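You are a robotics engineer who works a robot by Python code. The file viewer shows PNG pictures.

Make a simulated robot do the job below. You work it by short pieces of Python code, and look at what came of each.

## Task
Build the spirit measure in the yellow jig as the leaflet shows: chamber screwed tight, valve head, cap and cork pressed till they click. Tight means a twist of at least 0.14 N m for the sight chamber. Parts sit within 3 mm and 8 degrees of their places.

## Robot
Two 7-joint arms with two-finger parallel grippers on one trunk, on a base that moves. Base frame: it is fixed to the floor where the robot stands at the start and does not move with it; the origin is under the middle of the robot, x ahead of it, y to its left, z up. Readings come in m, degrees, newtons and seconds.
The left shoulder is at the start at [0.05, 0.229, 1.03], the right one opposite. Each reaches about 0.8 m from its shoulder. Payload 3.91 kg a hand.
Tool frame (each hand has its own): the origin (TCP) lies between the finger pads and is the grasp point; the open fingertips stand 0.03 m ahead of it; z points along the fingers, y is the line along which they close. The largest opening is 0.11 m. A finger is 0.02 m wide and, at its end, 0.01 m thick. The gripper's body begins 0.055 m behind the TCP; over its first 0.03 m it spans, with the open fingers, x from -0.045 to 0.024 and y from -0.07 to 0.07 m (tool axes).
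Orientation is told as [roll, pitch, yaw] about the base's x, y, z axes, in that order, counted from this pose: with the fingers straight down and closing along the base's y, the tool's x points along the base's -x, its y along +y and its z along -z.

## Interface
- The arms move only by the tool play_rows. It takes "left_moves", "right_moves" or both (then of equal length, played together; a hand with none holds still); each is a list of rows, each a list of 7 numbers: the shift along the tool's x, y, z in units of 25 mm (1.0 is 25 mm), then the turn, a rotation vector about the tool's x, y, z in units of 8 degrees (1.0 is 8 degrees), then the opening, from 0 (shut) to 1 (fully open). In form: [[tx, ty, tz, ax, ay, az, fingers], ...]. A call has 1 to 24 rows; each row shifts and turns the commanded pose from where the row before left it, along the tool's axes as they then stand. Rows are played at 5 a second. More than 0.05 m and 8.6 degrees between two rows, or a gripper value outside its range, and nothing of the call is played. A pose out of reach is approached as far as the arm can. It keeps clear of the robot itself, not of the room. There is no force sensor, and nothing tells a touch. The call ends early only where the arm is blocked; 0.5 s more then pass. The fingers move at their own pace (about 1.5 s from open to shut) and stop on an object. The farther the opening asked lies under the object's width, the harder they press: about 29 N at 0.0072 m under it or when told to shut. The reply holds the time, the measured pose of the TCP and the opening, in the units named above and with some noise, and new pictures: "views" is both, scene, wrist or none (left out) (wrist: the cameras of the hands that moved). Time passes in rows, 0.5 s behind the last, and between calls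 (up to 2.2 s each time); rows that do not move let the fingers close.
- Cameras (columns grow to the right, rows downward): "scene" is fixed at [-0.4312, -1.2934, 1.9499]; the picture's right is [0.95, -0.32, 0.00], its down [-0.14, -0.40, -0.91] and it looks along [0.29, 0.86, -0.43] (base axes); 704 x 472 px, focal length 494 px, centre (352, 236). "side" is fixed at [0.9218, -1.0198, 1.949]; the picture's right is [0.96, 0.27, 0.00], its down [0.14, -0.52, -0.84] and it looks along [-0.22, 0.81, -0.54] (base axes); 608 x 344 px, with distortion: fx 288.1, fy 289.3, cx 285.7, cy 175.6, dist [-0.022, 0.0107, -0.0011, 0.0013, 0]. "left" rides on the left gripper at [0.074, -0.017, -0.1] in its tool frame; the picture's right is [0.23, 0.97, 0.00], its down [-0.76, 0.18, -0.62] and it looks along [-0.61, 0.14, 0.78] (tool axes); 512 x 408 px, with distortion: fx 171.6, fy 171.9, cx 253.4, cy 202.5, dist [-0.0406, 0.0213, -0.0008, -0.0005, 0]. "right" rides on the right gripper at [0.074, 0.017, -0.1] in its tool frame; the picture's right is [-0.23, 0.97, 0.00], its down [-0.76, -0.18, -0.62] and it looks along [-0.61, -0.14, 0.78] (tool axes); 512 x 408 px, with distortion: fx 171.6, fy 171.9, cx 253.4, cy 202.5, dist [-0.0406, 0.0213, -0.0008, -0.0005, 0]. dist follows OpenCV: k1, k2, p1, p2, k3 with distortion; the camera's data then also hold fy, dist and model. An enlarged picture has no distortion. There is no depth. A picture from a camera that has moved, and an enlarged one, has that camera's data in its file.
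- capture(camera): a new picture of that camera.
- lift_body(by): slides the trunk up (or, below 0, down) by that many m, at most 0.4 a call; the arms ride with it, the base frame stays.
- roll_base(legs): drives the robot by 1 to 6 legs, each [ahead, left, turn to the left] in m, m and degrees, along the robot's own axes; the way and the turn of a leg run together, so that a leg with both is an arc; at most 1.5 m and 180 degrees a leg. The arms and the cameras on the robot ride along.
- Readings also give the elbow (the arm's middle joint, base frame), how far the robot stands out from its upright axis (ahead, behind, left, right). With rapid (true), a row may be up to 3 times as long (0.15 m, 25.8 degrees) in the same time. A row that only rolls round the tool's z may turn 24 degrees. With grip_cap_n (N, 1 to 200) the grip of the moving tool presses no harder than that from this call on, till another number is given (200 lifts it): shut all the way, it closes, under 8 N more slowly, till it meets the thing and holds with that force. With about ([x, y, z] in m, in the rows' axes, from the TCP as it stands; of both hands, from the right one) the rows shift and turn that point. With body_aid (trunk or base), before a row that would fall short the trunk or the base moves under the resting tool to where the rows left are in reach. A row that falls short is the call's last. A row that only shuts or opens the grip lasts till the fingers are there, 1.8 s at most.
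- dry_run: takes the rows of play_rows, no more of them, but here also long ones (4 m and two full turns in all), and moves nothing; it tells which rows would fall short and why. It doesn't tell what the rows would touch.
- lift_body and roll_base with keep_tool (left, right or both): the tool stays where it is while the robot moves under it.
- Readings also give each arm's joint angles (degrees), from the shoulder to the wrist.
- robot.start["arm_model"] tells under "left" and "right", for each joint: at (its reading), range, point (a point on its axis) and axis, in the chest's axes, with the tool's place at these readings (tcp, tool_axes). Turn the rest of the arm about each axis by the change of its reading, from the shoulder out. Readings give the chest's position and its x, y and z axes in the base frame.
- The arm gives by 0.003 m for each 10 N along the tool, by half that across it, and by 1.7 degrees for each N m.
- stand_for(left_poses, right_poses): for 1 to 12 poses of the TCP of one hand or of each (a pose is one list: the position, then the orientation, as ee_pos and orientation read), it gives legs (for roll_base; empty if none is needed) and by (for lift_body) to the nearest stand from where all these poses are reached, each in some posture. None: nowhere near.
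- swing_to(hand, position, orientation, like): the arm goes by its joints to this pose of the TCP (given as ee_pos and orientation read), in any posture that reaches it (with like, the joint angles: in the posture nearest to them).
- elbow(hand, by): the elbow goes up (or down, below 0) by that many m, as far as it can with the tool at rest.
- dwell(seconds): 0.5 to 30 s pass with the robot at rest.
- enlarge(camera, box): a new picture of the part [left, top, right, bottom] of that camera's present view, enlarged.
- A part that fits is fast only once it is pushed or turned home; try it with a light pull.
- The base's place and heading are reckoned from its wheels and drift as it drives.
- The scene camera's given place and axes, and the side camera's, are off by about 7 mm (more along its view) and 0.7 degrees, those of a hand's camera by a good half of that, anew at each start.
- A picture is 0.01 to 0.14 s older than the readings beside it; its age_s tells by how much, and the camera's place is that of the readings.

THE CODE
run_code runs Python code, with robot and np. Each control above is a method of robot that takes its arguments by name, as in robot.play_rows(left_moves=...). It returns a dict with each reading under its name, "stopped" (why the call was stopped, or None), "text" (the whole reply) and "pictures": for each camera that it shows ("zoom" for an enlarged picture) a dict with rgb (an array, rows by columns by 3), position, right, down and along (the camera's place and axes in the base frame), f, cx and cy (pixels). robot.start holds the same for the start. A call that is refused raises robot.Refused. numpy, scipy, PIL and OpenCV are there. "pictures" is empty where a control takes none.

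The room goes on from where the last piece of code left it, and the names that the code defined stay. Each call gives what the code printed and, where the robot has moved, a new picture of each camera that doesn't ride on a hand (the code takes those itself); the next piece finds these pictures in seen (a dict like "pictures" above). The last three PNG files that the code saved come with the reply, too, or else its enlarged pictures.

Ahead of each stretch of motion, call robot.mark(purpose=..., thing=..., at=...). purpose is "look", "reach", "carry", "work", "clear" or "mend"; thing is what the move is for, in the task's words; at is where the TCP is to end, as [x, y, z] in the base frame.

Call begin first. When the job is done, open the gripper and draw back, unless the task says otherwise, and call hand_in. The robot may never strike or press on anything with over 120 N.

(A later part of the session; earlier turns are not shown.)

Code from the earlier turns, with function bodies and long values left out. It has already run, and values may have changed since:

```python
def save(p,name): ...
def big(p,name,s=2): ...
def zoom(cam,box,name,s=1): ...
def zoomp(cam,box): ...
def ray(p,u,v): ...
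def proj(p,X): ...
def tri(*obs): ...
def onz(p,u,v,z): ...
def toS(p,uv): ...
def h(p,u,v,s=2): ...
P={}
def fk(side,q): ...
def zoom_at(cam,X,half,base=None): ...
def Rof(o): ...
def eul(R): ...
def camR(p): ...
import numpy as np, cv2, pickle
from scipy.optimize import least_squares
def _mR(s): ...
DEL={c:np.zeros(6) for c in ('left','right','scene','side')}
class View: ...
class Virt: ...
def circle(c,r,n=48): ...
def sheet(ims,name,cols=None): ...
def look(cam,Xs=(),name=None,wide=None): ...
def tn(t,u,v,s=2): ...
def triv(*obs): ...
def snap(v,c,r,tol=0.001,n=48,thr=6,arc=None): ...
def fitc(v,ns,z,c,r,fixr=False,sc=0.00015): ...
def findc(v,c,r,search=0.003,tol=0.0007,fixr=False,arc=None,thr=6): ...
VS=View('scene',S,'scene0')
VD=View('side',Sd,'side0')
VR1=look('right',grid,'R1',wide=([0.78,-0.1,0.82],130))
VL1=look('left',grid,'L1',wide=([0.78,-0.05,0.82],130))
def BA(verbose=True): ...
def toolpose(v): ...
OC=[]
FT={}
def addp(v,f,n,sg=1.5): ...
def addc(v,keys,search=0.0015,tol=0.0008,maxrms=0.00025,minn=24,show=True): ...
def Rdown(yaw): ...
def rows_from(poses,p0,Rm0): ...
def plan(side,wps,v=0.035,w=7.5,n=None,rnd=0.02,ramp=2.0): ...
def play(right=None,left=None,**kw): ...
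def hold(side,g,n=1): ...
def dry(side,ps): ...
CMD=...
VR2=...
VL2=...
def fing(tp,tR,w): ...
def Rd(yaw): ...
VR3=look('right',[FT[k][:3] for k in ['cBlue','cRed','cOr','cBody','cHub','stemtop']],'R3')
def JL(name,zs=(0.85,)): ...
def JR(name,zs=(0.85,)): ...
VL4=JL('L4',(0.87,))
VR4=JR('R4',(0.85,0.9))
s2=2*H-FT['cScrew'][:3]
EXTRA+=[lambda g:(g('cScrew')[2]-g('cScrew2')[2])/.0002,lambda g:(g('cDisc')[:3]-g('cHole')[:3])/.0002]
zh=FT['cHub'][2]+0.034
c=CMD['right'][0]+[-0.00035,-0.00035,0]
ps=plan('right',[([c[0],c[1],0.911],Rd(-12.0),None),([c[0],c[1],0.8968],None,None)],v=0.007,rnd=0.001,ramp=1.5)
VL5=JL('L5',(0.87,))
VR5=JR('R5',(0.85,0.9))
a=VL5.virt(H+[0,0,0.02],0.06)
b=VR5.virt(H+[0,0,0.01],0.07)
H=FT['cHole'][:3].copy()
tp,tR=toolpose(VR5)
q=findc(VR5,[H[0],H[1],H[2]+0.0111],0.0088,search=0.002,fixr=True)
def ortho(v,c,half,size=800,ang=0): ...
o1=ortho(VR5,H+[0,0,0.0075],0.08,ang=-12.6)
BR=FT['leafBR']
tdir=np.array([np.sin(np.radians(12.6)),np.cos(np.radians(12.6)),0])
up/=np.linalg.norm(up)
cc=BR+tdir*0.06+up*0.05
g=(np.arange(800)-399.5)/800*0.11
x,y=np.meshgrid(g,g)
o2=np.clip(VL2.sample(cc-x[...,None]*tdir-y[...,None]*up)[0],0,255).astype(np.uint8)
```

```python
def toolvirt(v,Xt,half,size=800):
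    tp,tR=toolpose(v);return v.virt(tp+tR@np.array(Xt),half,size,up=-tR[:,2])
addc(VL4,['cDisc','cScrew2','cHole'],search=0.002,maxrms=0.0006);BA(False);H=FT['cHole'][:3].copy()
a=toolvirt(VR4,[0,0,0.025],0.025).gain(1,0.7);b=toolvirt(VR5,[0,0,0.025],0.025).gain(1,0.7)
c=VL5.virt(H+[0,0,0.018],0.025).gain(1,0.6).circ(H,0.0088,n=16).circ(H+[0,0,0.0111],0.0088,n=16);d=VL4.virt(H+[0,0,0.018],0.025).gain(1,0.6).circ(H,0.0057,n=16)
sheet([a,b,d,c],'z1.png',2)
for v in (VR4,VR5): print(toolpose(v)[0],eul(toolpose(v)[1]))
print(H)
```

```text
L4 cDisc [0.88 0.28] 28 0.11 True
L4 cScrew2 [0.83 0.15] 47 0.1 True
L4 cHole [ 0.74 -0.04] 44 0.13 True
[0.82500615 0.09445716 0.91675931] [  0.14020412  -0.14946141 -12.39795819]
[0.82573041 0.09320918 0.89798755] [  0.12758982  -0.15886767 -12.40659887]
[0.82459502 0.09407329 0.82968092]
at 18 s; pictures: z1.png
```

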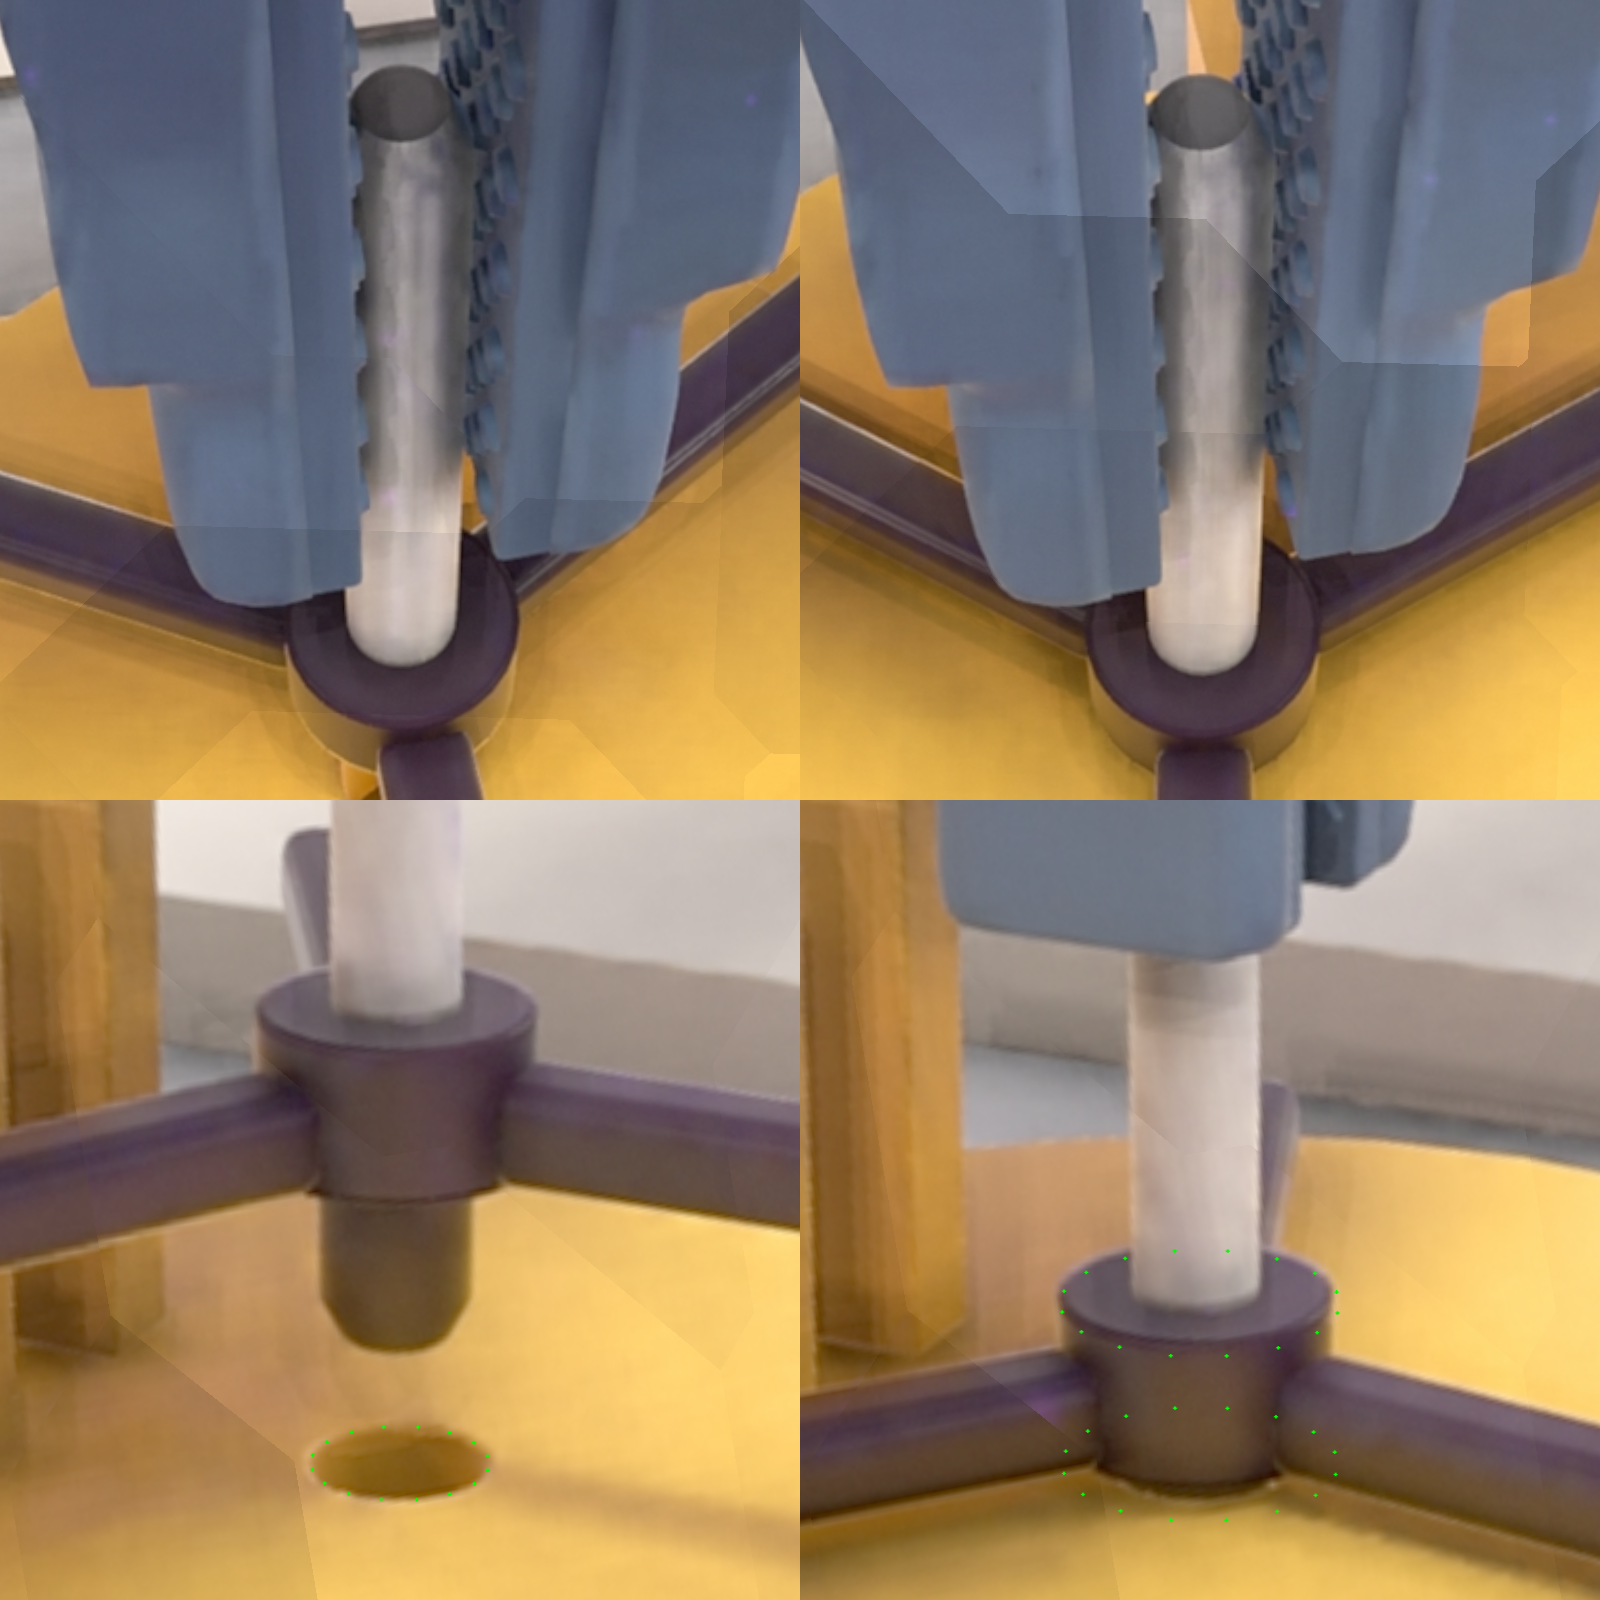

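```python
robot.mark(purpose='mend',thing='plunger (turn its arms back to the leaflet angle)',at=[0.8246,0.0938,0.897])
c=CMD['right'][0]+[-0.0004,0.0006,0]
ps=plan('right',[(c,Rd(-12.0+10.3),None)],w=5,ramp=1)
r=play(right=ps)
def loc(v,keys=None,show=False,search=0.003):
    """place one view against the fixed map"""
    keys=keys or (['cScrew','cScrew2','cDisc'] if v.cam=='right' else ['cDisc','cScrew2'])
    for it in range(2):
        addc(v,keys,search=search if it==0 else 0,maxrms=0.0004 if v.cam=='right' else 0.0006,show=show and it==0)
        obs=[o for o in OC if o[0] is v]
        def res(e):
            ps=v.pose(None,e);out=[e/np.array([.0008]*3+[np.radians(.05)]*3)]
            for _,f,ns in obs:
                c=FT[f];Xp=v.onz(ns,c[2],ps);d=np.linalg.norm(Xp[:,:2]-c[:2],axis=1)-c[3]
                out.append(d/0.0001*np.sqrt(6/len(d)))
            return np.concatenate(out)
        s=least_squares(res,v.eps,x_scale=1e-3,loss='soft_l1');v.eps=s.x
    tp,tR=toolpose(v)
    print(v.name,len(obs),'tool',(tp*1000).round(2),eul(tR).round(2),'minus cmd',((tp-CMD[v.cam][0])*1000).round(2),'cost',round(s.cost,1))
    return tp,tR
VR6=JR('R6',(0.85,0.9));loc(VR6)
q=findc(VR6,[H[0],H[1],H[2]+0.0113],0.0088,search=0.002,fixr=True);print((q[0]-H)*1000,q[3])
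VL6=JL('L6',(0.87,));loc(VL6)
o1=ortho(VR6,H+[0,0,0.0075],0.08,ang=-12.6);o1[399:401,::8]=(0,255,0)
c=VL6.virt(H+[0,0,0.018],0.025).gain(1,0.6).circ(H,0.0088,n=16).circ(H+[0,0,0.0111],0.0088,n=16)
sheet([o1,c],'z1.png')
```

```text
right t 18.8 cmd [824.3  93.5 896.8] [ 0.  -0.2 -1.7] err [1.1 0.4 1.7] [ 0.26 -0.03 -0.2 ] w 0.0073 q [86.4, -2.4, -103.1, 76.2, -90.6, 76.3, -111.1]
R6 3 tool [824.78  93.66 897.72] [ 0.15 -0.2  -2.07] minus cmd [0.46 0.15 0.92] cost 6.1
[-0.6065312  -0.21615274 11.3       ] 7.096346009063354e-05
L6 2 tool [843.96 281.28 904.26] [-69.75   0.27   2.15] minus cmd [-0.27  0.12  0.15] cost 8.7
at 19 s; pictures: scene, side, z1.png
```

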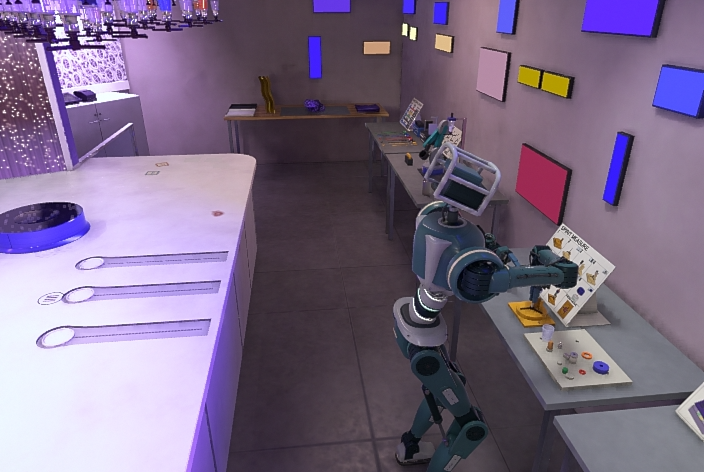

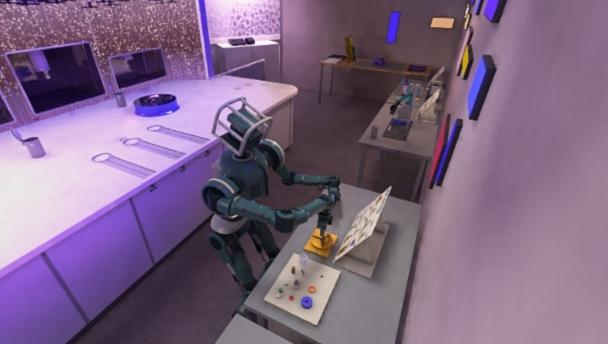

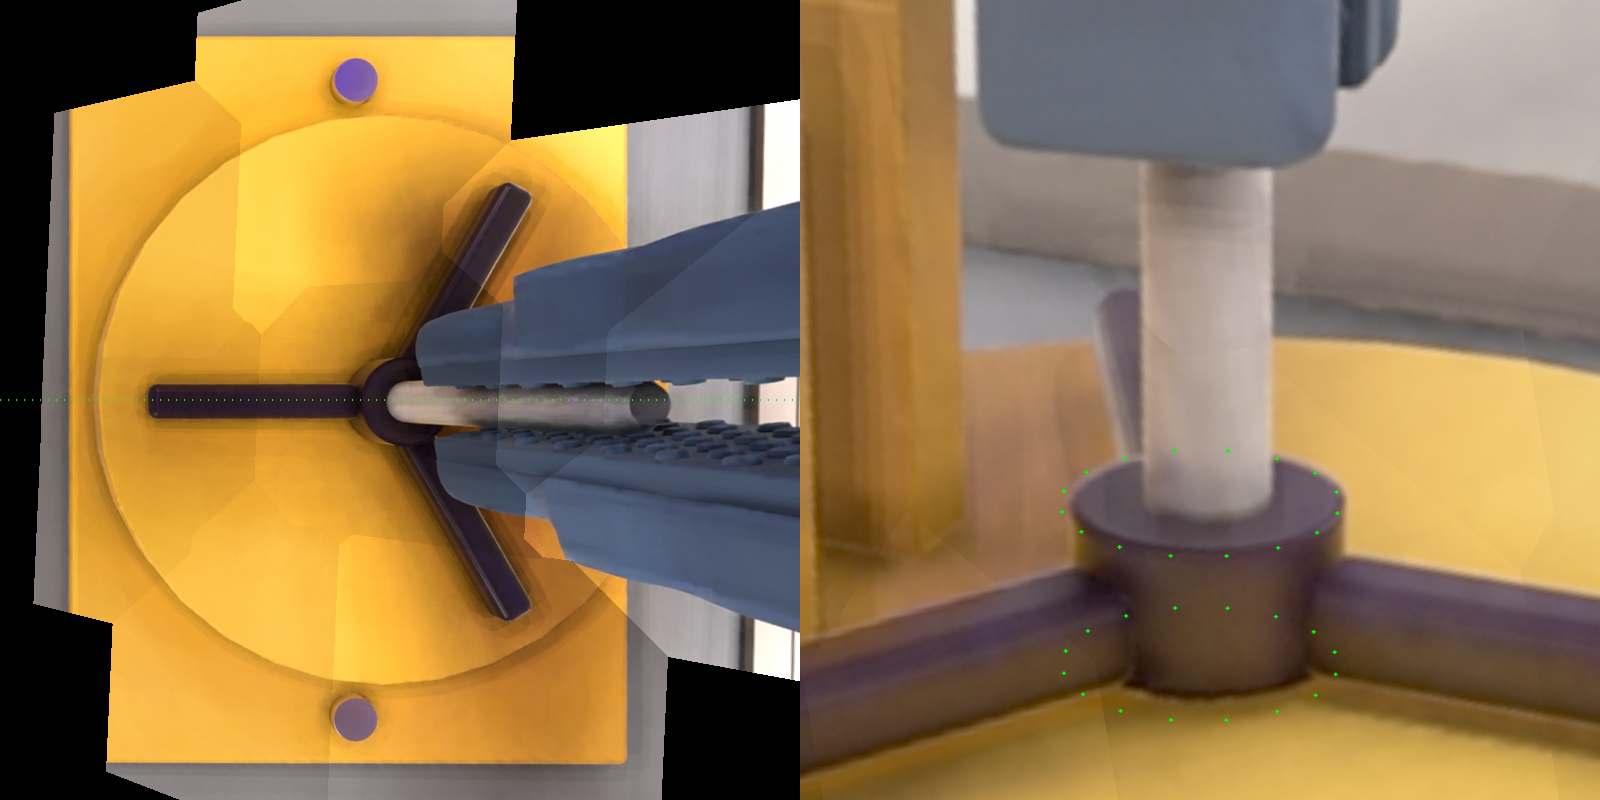

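```python
for k in ('cBlue','cRed','cOr','cBody','cCork','cHub','cTip','springtop'): print(k,(FT[k]*1000).round(1))
ZM=FT['cHub'][2]-0.010;print(ZM)
sp=FT['springtop'].copy()
ims=[]
for v in (VR2,VR1,VL1,VD):
    ims.append(v.virt(sp-[0,0,0.01],0.02,400).circ(sp,0.008,n=12).circ([sp[0],sp[1],ZM],0.008,(255,0,0),n=12))
bo=FT['cBody']
for v in (VR2,VR3,VL1,VS):
    ims.append(v.virt(bo[:3]+[0,0.01,-0.017],0.035,400).circ(bo,bo[3],n=12).circ([bo[0],bo[1],ZM],0.014,(255,0,0),n=12))
sheet(ims,'z1.png',4)
o=ortho(VR2,[bo[0],bo[1],0.832],0.045);o2=ortho(VR1,[bo[0],bo[1],0.832],0.045);sheet([o,o2],'z2.png')
```

```text
cBlue [ 821.7 -285.5  833.5   24.9]
cRed [ 751.5 -276.4  820.5   10.7]
cOr [ 830.8 -211.2  821.5   17.4]
cBody [ 760.7 -219.6  849.6   12.4]
cCork [ 726.3 -139.2  855.4    6.2]
cHub [ 861.6 -128.9  825.6    8.8]
cTip [ 861.7 -128.8  887.5    2.6]
springtop [ 770.7 -139.7  837.2]
0.815592367532237
at 19 s; pictures: z1.png, z2.png
```

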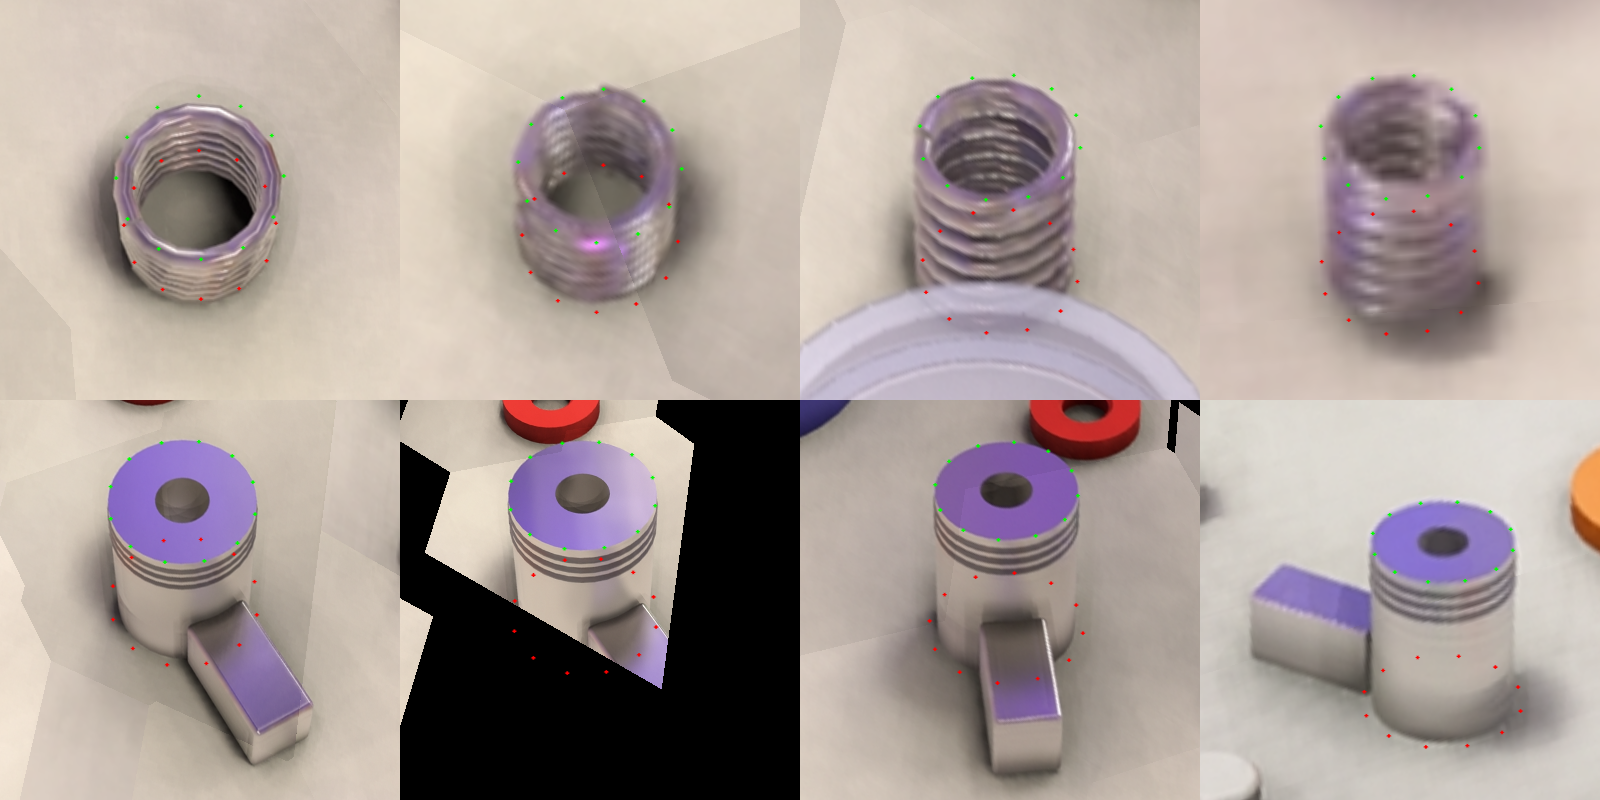

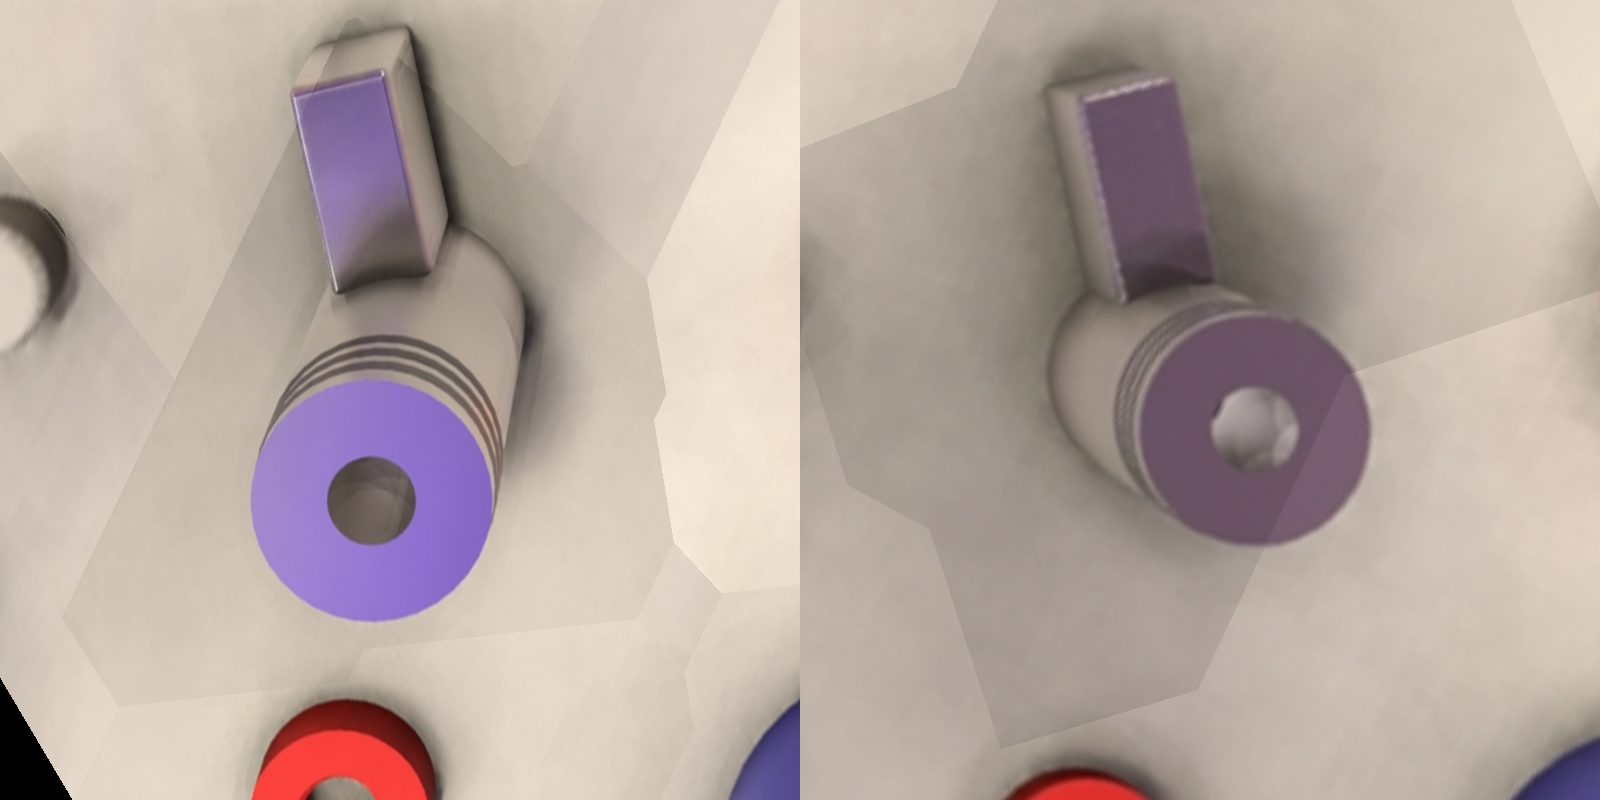

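```python
c=CMD['right'][0].copy()
robot.mark(purpose='clear',thing='plunger',at=[c[0],c[1],0.95])
c1=c-[0,0,0.0012];Rc=CMD['right'][1]
r=play(right=[(c1,Rc,0.0),(c1,Rc,0.03)])
SP=np.array([0.7705,-0.1397,0.8535])
robot.mark(purpose='reach',thing='spring',at=list(SP))
ps=plan('right',[([c[0],c[1],0.957],None,None),([SP[0],SP[1]+0.02,0.945],Rd(-12.3),None),([SP[0],SP[1],0.905],None,None),(SP,None,None)],v=0.035,rnd=0.012,ramp=2.5)
for p_,_,_ in ps: print(p_.round(3),end=' ')
r=play(right=ps)
def MR(name,X,keys):
    v=look('right',[X]+[FT[k][:3] for k in keys],name);return v
VR7=MR('R7',[SP[0],SP[1],0.83],['cBody','cCork','cRed','cOr','cCham','cBlue'])
tp,tR=loc(VR7,['cBody','cBodyI','cCork','cRed','cOr','cBlue'],show=True)
VL7=JL('L7',(0.87,0.9));loc(VL7)
a=VR7.virt([SP[0],SP[1],0.83],0.03).circ([SP[0],SP[1],0.837],0.008,n=12).dots(fing(tp,tR,0.0312),(255,0,0))
c=VL7.virt(H+[0,0,0.036],0.045).gain(1,0.7).circ(H,0.0088,n=16).circ(H+[0,0,0.010],0.0088,n=16).circ(H+[0,0,0.072],0.0026,n=8)
sheet([a,c],'z1.png')
```

```text
right t 19.6 cmd [824.3  93.5 895.6] [ 0.  -0.2 -1.7] err [ 0.2 -0.2  0.5] [ 0.26 -0.03 -0.2 ] w 0.0302 q [86.2, -2.4, -103.2, 76.2, -90.7, 76.2, -111.1]
[0.824 0.094 0.902] [0.824 0.094 0.922] [0.824 0.091 0.952] [0.817 0.065 0.955] [0.809 0.033 0.954] [0.801 0.002 0.952] [ 0.793 -0.03   0.95 ] [ 0.785 -0.061  0.948] [ 0.777 -0.093  0.947] [ 0.771 -0.121  0.939] [ 0.771 -0.136  0.911] [ 0.771 -0.14   0.88 ] [ 0.771 -0.14   0.86 ] [ 0.771 -0.14   0.854] right t 22.9 cmd [ 770.5 -139.7  853.5] [  0.1  -0.2 -12.3] err [1.5 0.1 0.1] [ 0.1  -0.16  0.1 ] w 0.0302 q [85.7, 37.5, -110.2, 103.3, -99.2, 68.5, -111.7]
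R7 cBody [0.4  0.03] 42 0.07 True
R7 cBodyI [0.41 0.01] 48 0.02 True
R7 cCork [0.43 0.32] 44 0.15 True
R7 cRed [ 0.28 -0.22] 45 0.04 True
R7 cOr none
R7 cBlue [ 0.35 -2.56] 8 0.49 False
R7 4 tool [ 770.9  -138.05  854.1 ] [  0.33  -0.18 -12.35] minus cmd [0.4  1.65 0.6 ] cost 8.3
L7 2 tool [843.88 281.55 904.25] [-69.79   0.3    2.14] minus cmd [-0.35  0.39  0.15] cost 6.2
at 23 s; pictures: scene, side, z1.png
```

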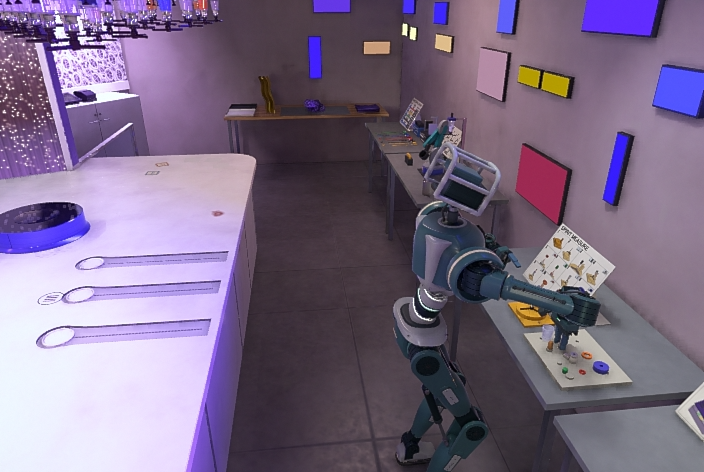

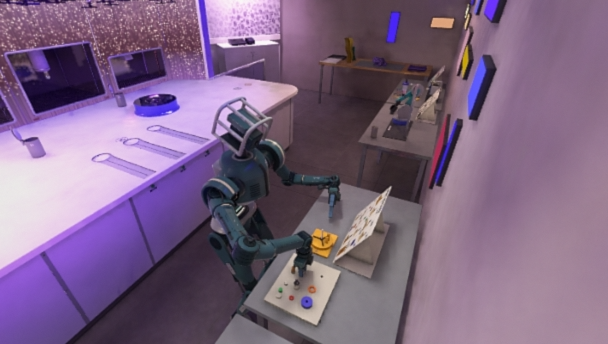

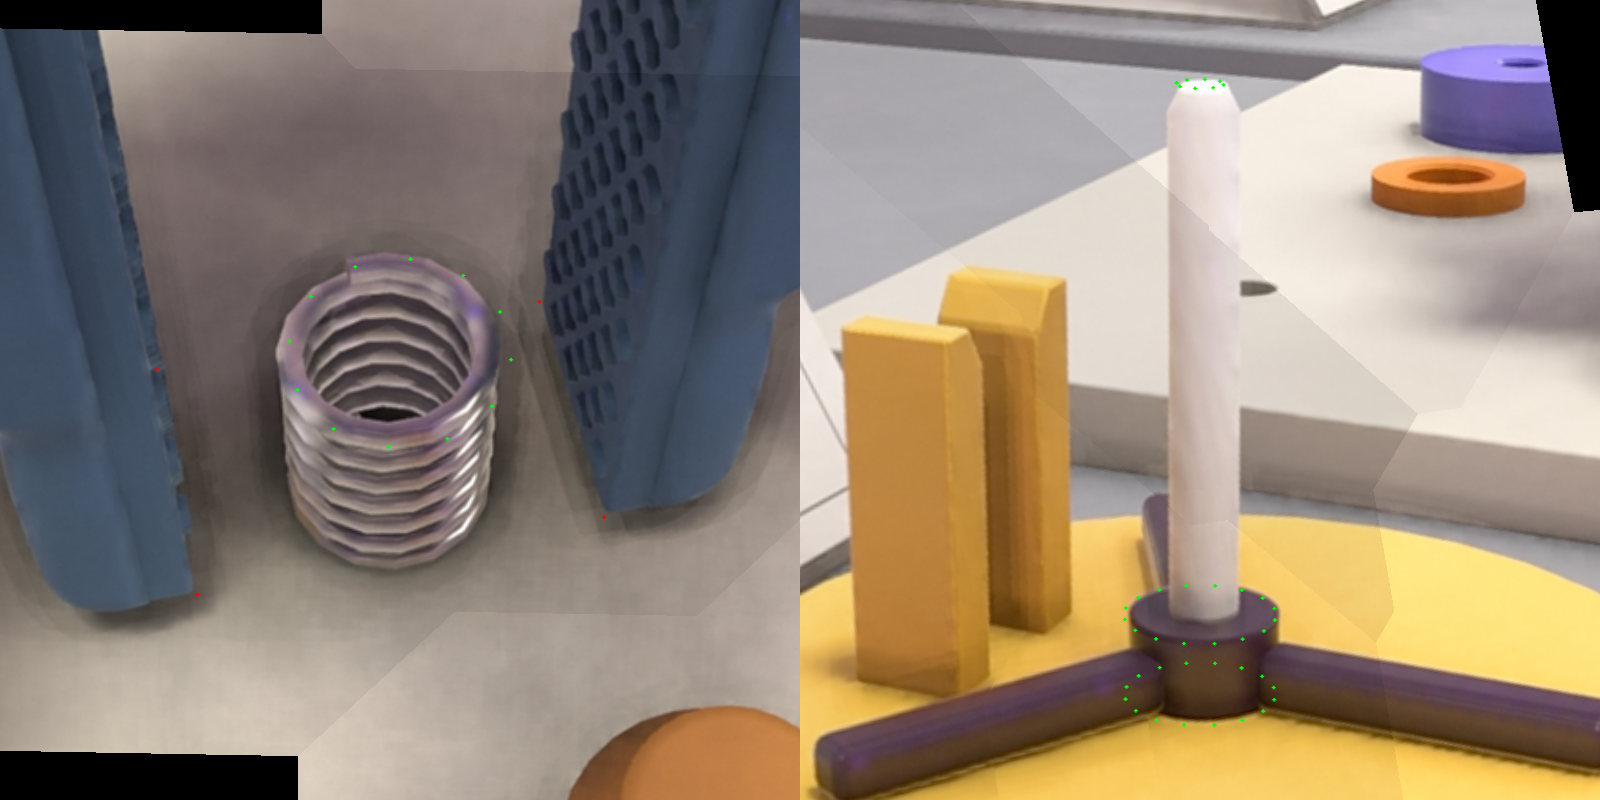

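```python
c=CMD['right'][0]+[0,-0.0005,0];Rc=CMD['right'][1]
r=play(right=[(c,Rc,0.022),(c,Rc,0.0)],grip_cap_n=10)
print(r['right_width'])
assert 0.011<r['right_width']<0.018
T=H+[-0.0004,-0.0004,0]
robot.mark(purpose='carry',thing='spring',at=[T[0],T[1],0.879])
ps=plan('right',[([c[0],c[1],0.925],None,None),([c[0]+0.012,c[1]+0.05,0.96],None,None),([T[0],T[1]-0.003,0.962],None,None),([T[0],T[1],0.945],None,None)],v=0.033,rnd=0.012,ramp=3)
r=play(right=ps)
VR8=JR('R8',(0.88,0.92));tp,tR=loc(VR8)
VL8=JL('L8',(0.87,0.91));loc(VL8)
TIP=H+[0,0,0.072]
a=VR8.virt(TIP+[0,0,0.005],0.025).circ(TIP,0.0026,n=8).circ(tp+tR@[0,0,0.0172],0.008,(255,0,0),n=12).circ(tp+tR@[0,0,0.0385],0.008,(255,0,0),n=12)
c=VL8.virt(TIP+[0,0,0.005],0.025).gain(1,0.8).circ(TIP,0.0026,n=8).circ(tp+tR@[0,0,0.0385],0.008,(255,0,0),n=12)
sheet([a,c],'z1.png')
```

```text
right t 24.3 cmd [ 770.5 -140.2  853.5] [  0.1  -0.2 -12.3] err [ 0.6  0.4 -0.8] [ 0.1  -0.16  0.1 ] w 0.0161 q [85.7, 37.7, -110.2, 103.4, -99.3, 68.4, -111.7]
0.0161
right t 27.5 cmd [824.2  93.7 945. ] [  0.1  -0.2 -12.3] err [1.1 1.6 0.1] [ 0.12 -0.06  0.1 ] w 0.0161 q [91.1, -1.8, -100.1, 78.2, -87.0, 80.1, -100.2]
R8 3 tool [825.01  94.83 945.03] [  0.19  -0.14 -12.39] minus cmd [0.82 1.16 0.03] cost 8.0
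L8 2 tool [843.93 281.4  904.25] [-69.77   0.27   2.14] minus cmd [-0.3   0.25  0.14] cost 8.0
at 28 s; pictures: scene, side, z1.png
```

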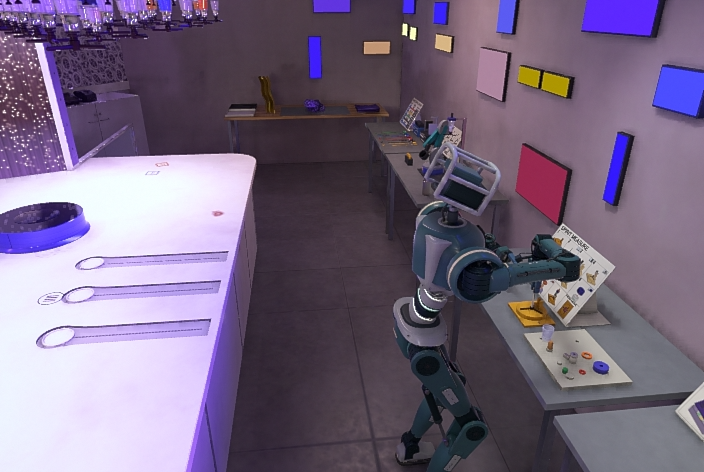

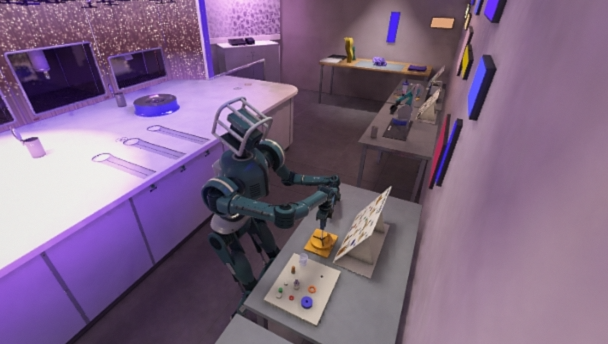

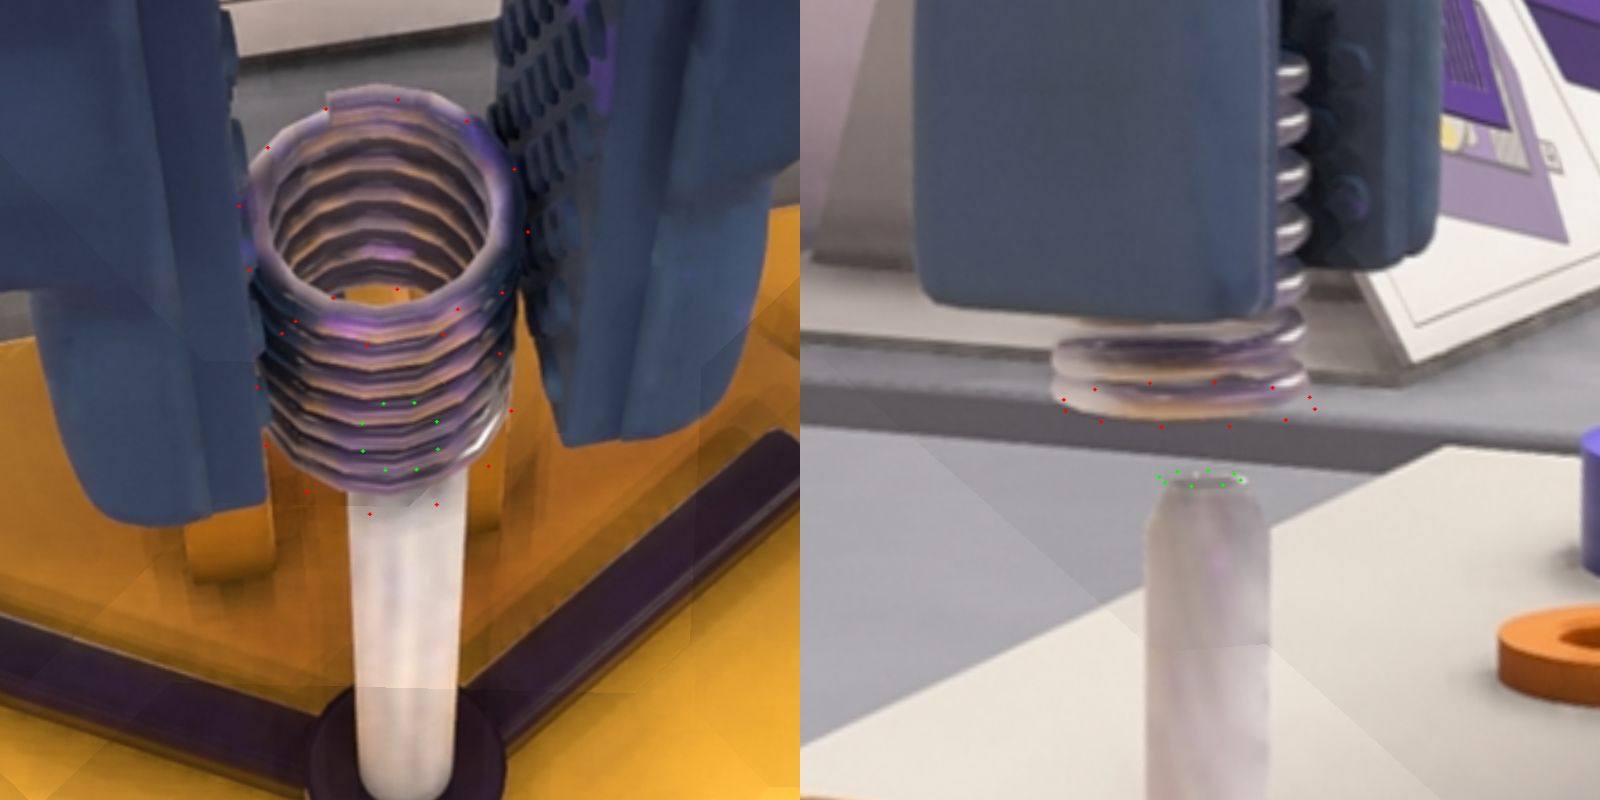

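```python
c=CMD['right'][0]+[-0.0015,-0.0008,0]
ps=plan('right',[([c[0],c[1],0.943],None,None),([c[0],c[1],0.8778],None,None)],v=0.014,rnd=0.001,ramp=2.5)
r=play(right=ps)
VR9=JR('R9',(0.85,0.88));tp,tR=loc(VR9)
VL9=JL('L9',(0.86,));loc(VL9)
a=VR9.virt(H+[0,0,0.02],0.035)
c=VL9.virt(H+[0,0,0.02],0.025).gain(1,0.7).circ(H+[0,0,0.010],0.0088,n=16)
sheet([a,c],'z1.png')
```

```text
right t 29.5 cmd [822.7  92.9 877.8] [  0.1  -0.2 -12.3] err [1.9 0.5 1.9] [ 0.12 -0.06  0.2 ] w 0.0161 q [84.8, -2.8, -104.7, 75.4, -91.8, 74.5, -100.6]
R9 3 tool [823.65  93.62 879.22] [  0.16  -0.31 -12.37] minus cmd [0.95 0.75 1.42] cost 4.8
L9 2 tool [843.95 281.44 904.39] [-69.73   0.29   2.13] minus cmd [-0.29  0.28  0.29] cost 6.2
at 30 s; pictures: scene, side, z1.png
```

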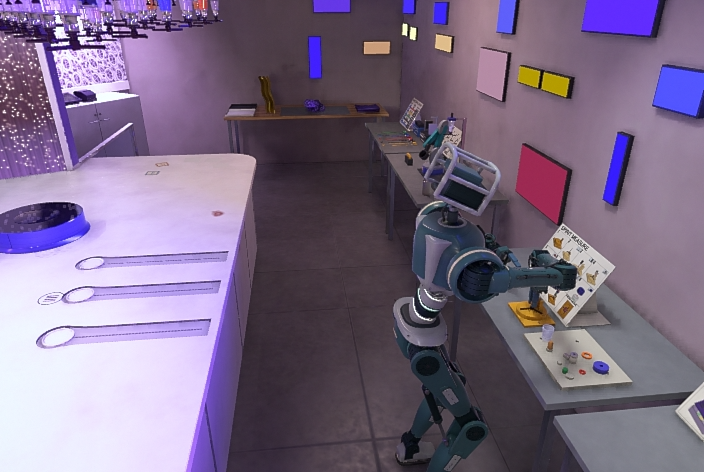

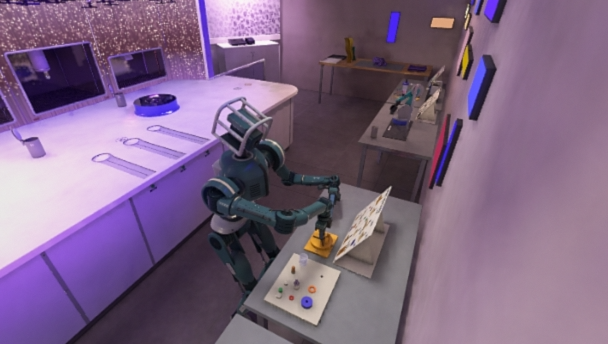

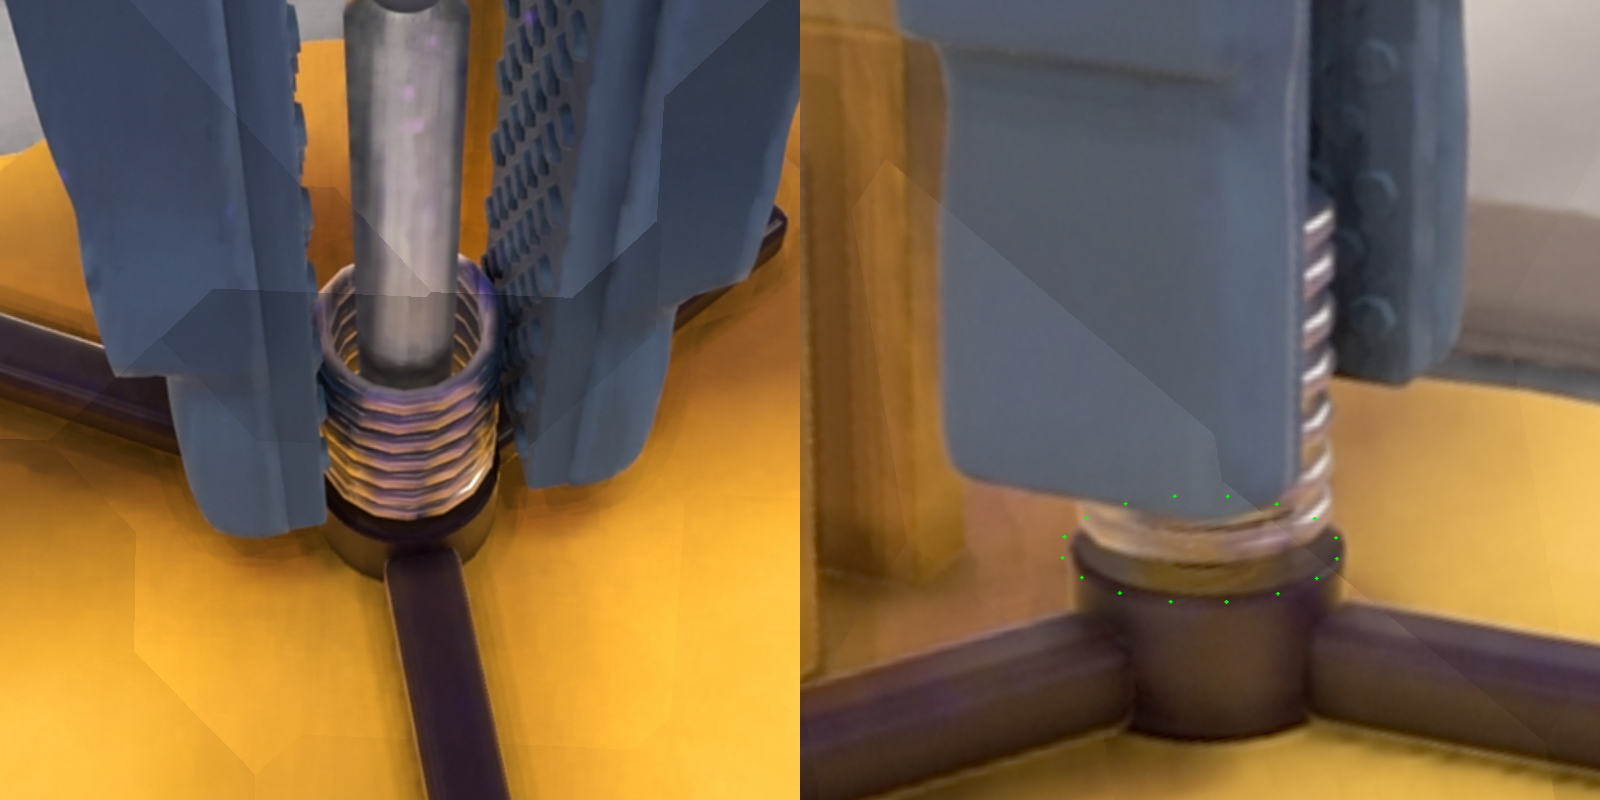

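```python
c=CMD['right'][0].copy();Rc=CMD['right'][1]
robot.mark(purpose='clear',thing='spring',at=[c[0],c[1],0.95])
c1=c-[0,0,0.001]
r=play(right=[(c1,Rc,0.0),(c1,Rc,0.028)])
BO=np.r_[FT['cBody'][:2]+[-0.0004,-0.0008],0.855]
robot.mark(purpose='reach',thing='valve body',at=list(BO))
ps=plan('right',[([c[0],c[1],0.957],None,None),([BO[0],BO[1]+0.02,0.94],Rd(-74),0.042),([BO[0],BO[1],0.905],Rd(-77.5),None),(BO,None,None)],v=0.035,rnd=0.012,ramp=2.5)
r=play(right=ps)
VR10=MR('R10',[BO[0],BO[1],0.84],['cBody','cCork','cRed','cOr','cCham','cBlue']);VR10.grab([0.755,-0.195,0.83])
tp,tR=loc(VR10,['cBody','cBodyI','cCork','cOr'],show=True)
VL10=JL('L10',(0.87,0.9));loc(VL10)
print('body in tool',(tR.T@(FT['cBody'][:3]-tp)*1000).round(2))
a=VR10.virt([BO[0],BO[1]+0.005,0.835],0.04).circ(FT['cBody'],FT['cBody'][3],n=12).dots(fing(tp,tR,0.0432),(255,0,0))
c=VL10.virt(H+[0,0,0.036],0.045).gain(1,0.7).circ(H+[0,0,0.010],0.0088,n=16).circ(H+[0,0,0.072],0.0026,n=8)
sheet([a,c],'z1.png')
```

```text
right t 30.2 cmd [822.7  92.9 876.8] [  0.1  -0.2 -12.3] err [ 1.7 -0.9  0.6] [ 0.12 -0.06  0.2 ] w 0.0281 q [84.6, -2.8, -104.8, 75.4, -91.9, 74.4, -100.7]
right t 33.7 cmd [ 760.3 -220.4  855. ] [  0.2  -0.  -77.5] err [0.3 0.3 0.1] [-0.01  0.08  0.  ] w 0.042 q [86.6, 49.5, -111.1, 103.9, -98.4, 67.4, -58.1]
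R10 cBody [-1.06  1.06] 48 0.19 True
R10 cBodyI [-1.04  0.96] 48 0.05 True
R10 cCork [-0.4  -0.13] 43 0.11 True
R10 cOr [-1.61  0.61] 48 0.18 True
R10 4 tool [ 759.28 -218.56  855.56] [  0.35   0.1  -77.59] minus cmd [-1.04  1.81  0.56] cost 6.3
L10 2 tool [843.84 281.44 904.46] [-69.73   0.29   2.15] minus cmd [-0.39  0.28  0.35] cost 6.5
body in tool [-1.31  1.15  5.98]
at 34 s; pictures: scene, side, z1.png
```

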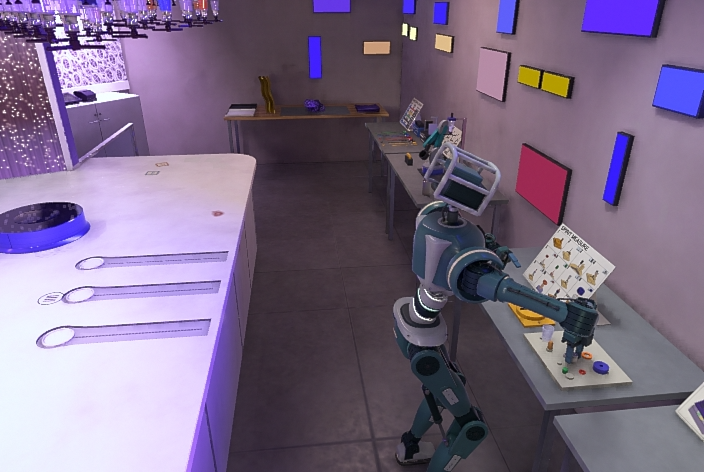

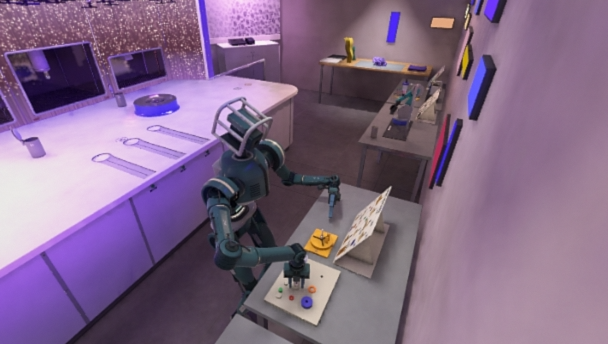

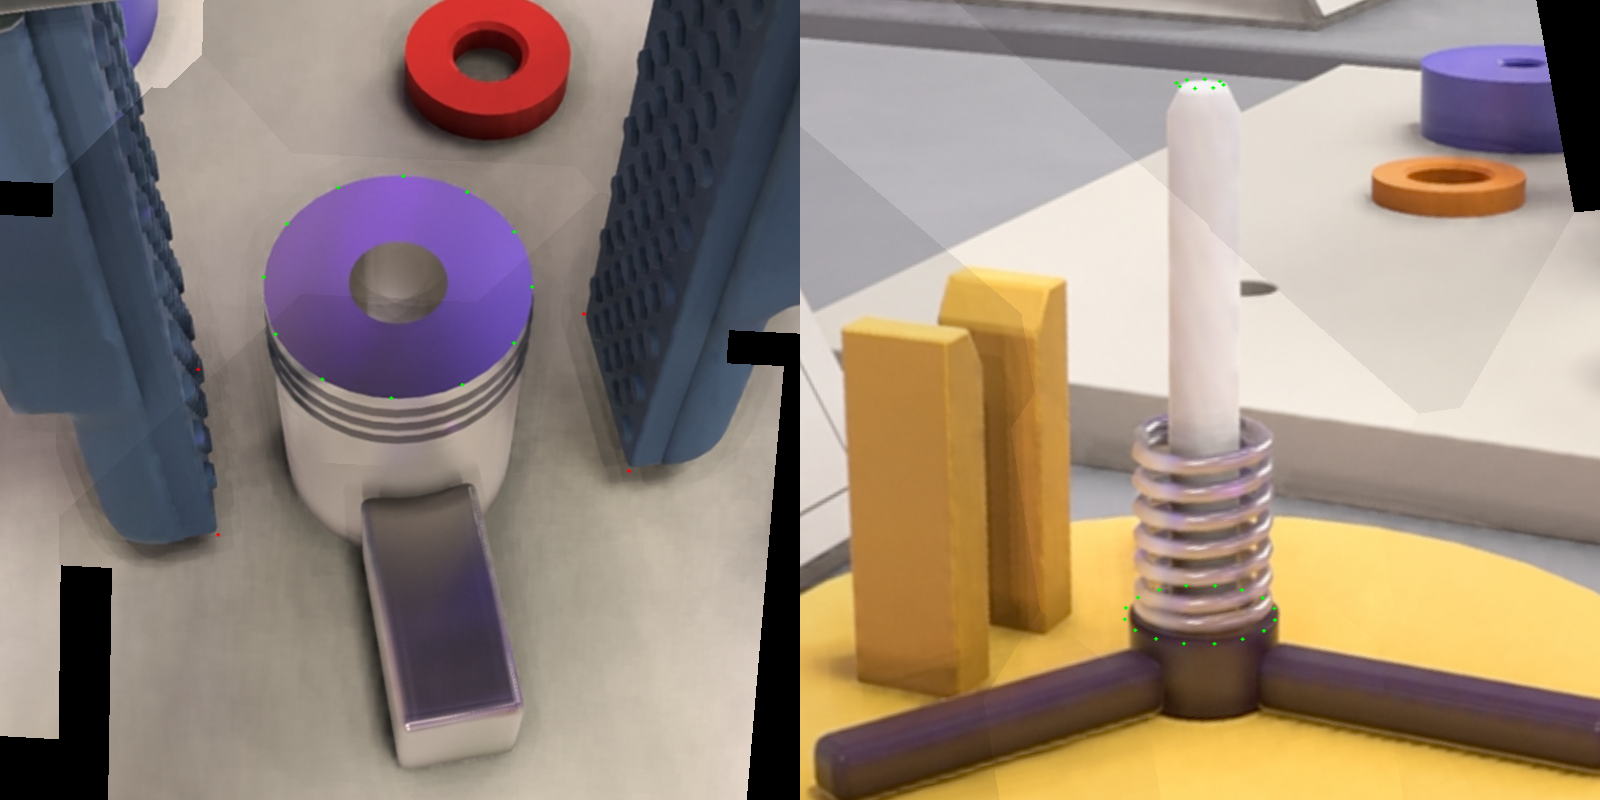

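```python
addc(VR10,['cRed'],search=0.002)
OC[:]=[o for o in OC if not(o[0].cam=='left' and o[0].name in('L6','L7','L8','L9','L10'))]
rep=BA(False)
for c_ in ('left','right'): print(c_,(DEL[c_][:3]*1000).round(2),np.degrees(DEL[c_][3:]).round(2))
H=FT['cHole'][:3].copy();print(H,FT['FING'])
tp,tR=toolpose(VR10);d=FT['cBody'][:3]-tp;print((tp-CMD['right'][0])*1000,d*1000)
c=CMD['right'][0]+[d[0],d[1],0];Rc=CMD['right'][1]
r=play(right=[(c,Rc,0.034),(c,Rc,0.0)],grip_cap_n=18)
VR11=MR('R11',[BO[0],BO[1],0.84],['cBody','cCork','cRed','cOr']);VR11.grab([0.755,-0.195,0.83])
tp,tR=loc(VR11,['cCork','cOr','cRed'],show=True)
q=findc(VR11,FT['cBodyI'],FT['cBodyI'][3],fixr=True,search=0.002);BT=tR.T@(q[0]-tp);print('body in tool',(BT*1000).round(2),q[3])
sheet([ortho(VR11,[BO[0],BO[1]+0.015,0.8326],0.03,ang=12.5)],'z1.png')
```

```text
R10 cRed [-0.03 -0.23] 46 0.05 True
left [-0.45  1.02 -1.92] [ 0.09 -0.16  0.22]
right [-2.68  1.96  0.97] [ 0.37 -0.07 -0.04]
[0.82442502 0.09427918 0.82959223] [0.00979644 0.00066045 0.02973078]
[-1.26707222  1.80359638  0.17763259] [ 1.3748704  -0.90769628 -5.65457789]
right t 34.8 cmd [ 761.7 -221.3  855. ] [  0.2  -0.  -77.5] err [0.3 0.5 0.6] [-0.01  0.08 -0.1 ] w 0.0244 q [86.6, 49.4, -110.9, 103.4, -98.3, 67.5, -58.4]
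R11 cCork [0.59 1.11] 43 0.09 True
R11 cOr [-0.26  1.85] 48 0.16 True
R11 cRed [0.42 2.09] 33 0.05 True
R11 3 tool [ 761.23 -219.38  855.3 ] [  0.38   0.08 -77.64] minus cmd [-0.46  1.9   0.3 ] cost 3.6
body in tool [0.12 0.06 5.77] 2.2454515507175937e-05
at 35 s; pictures: scene, side, z1.png
```

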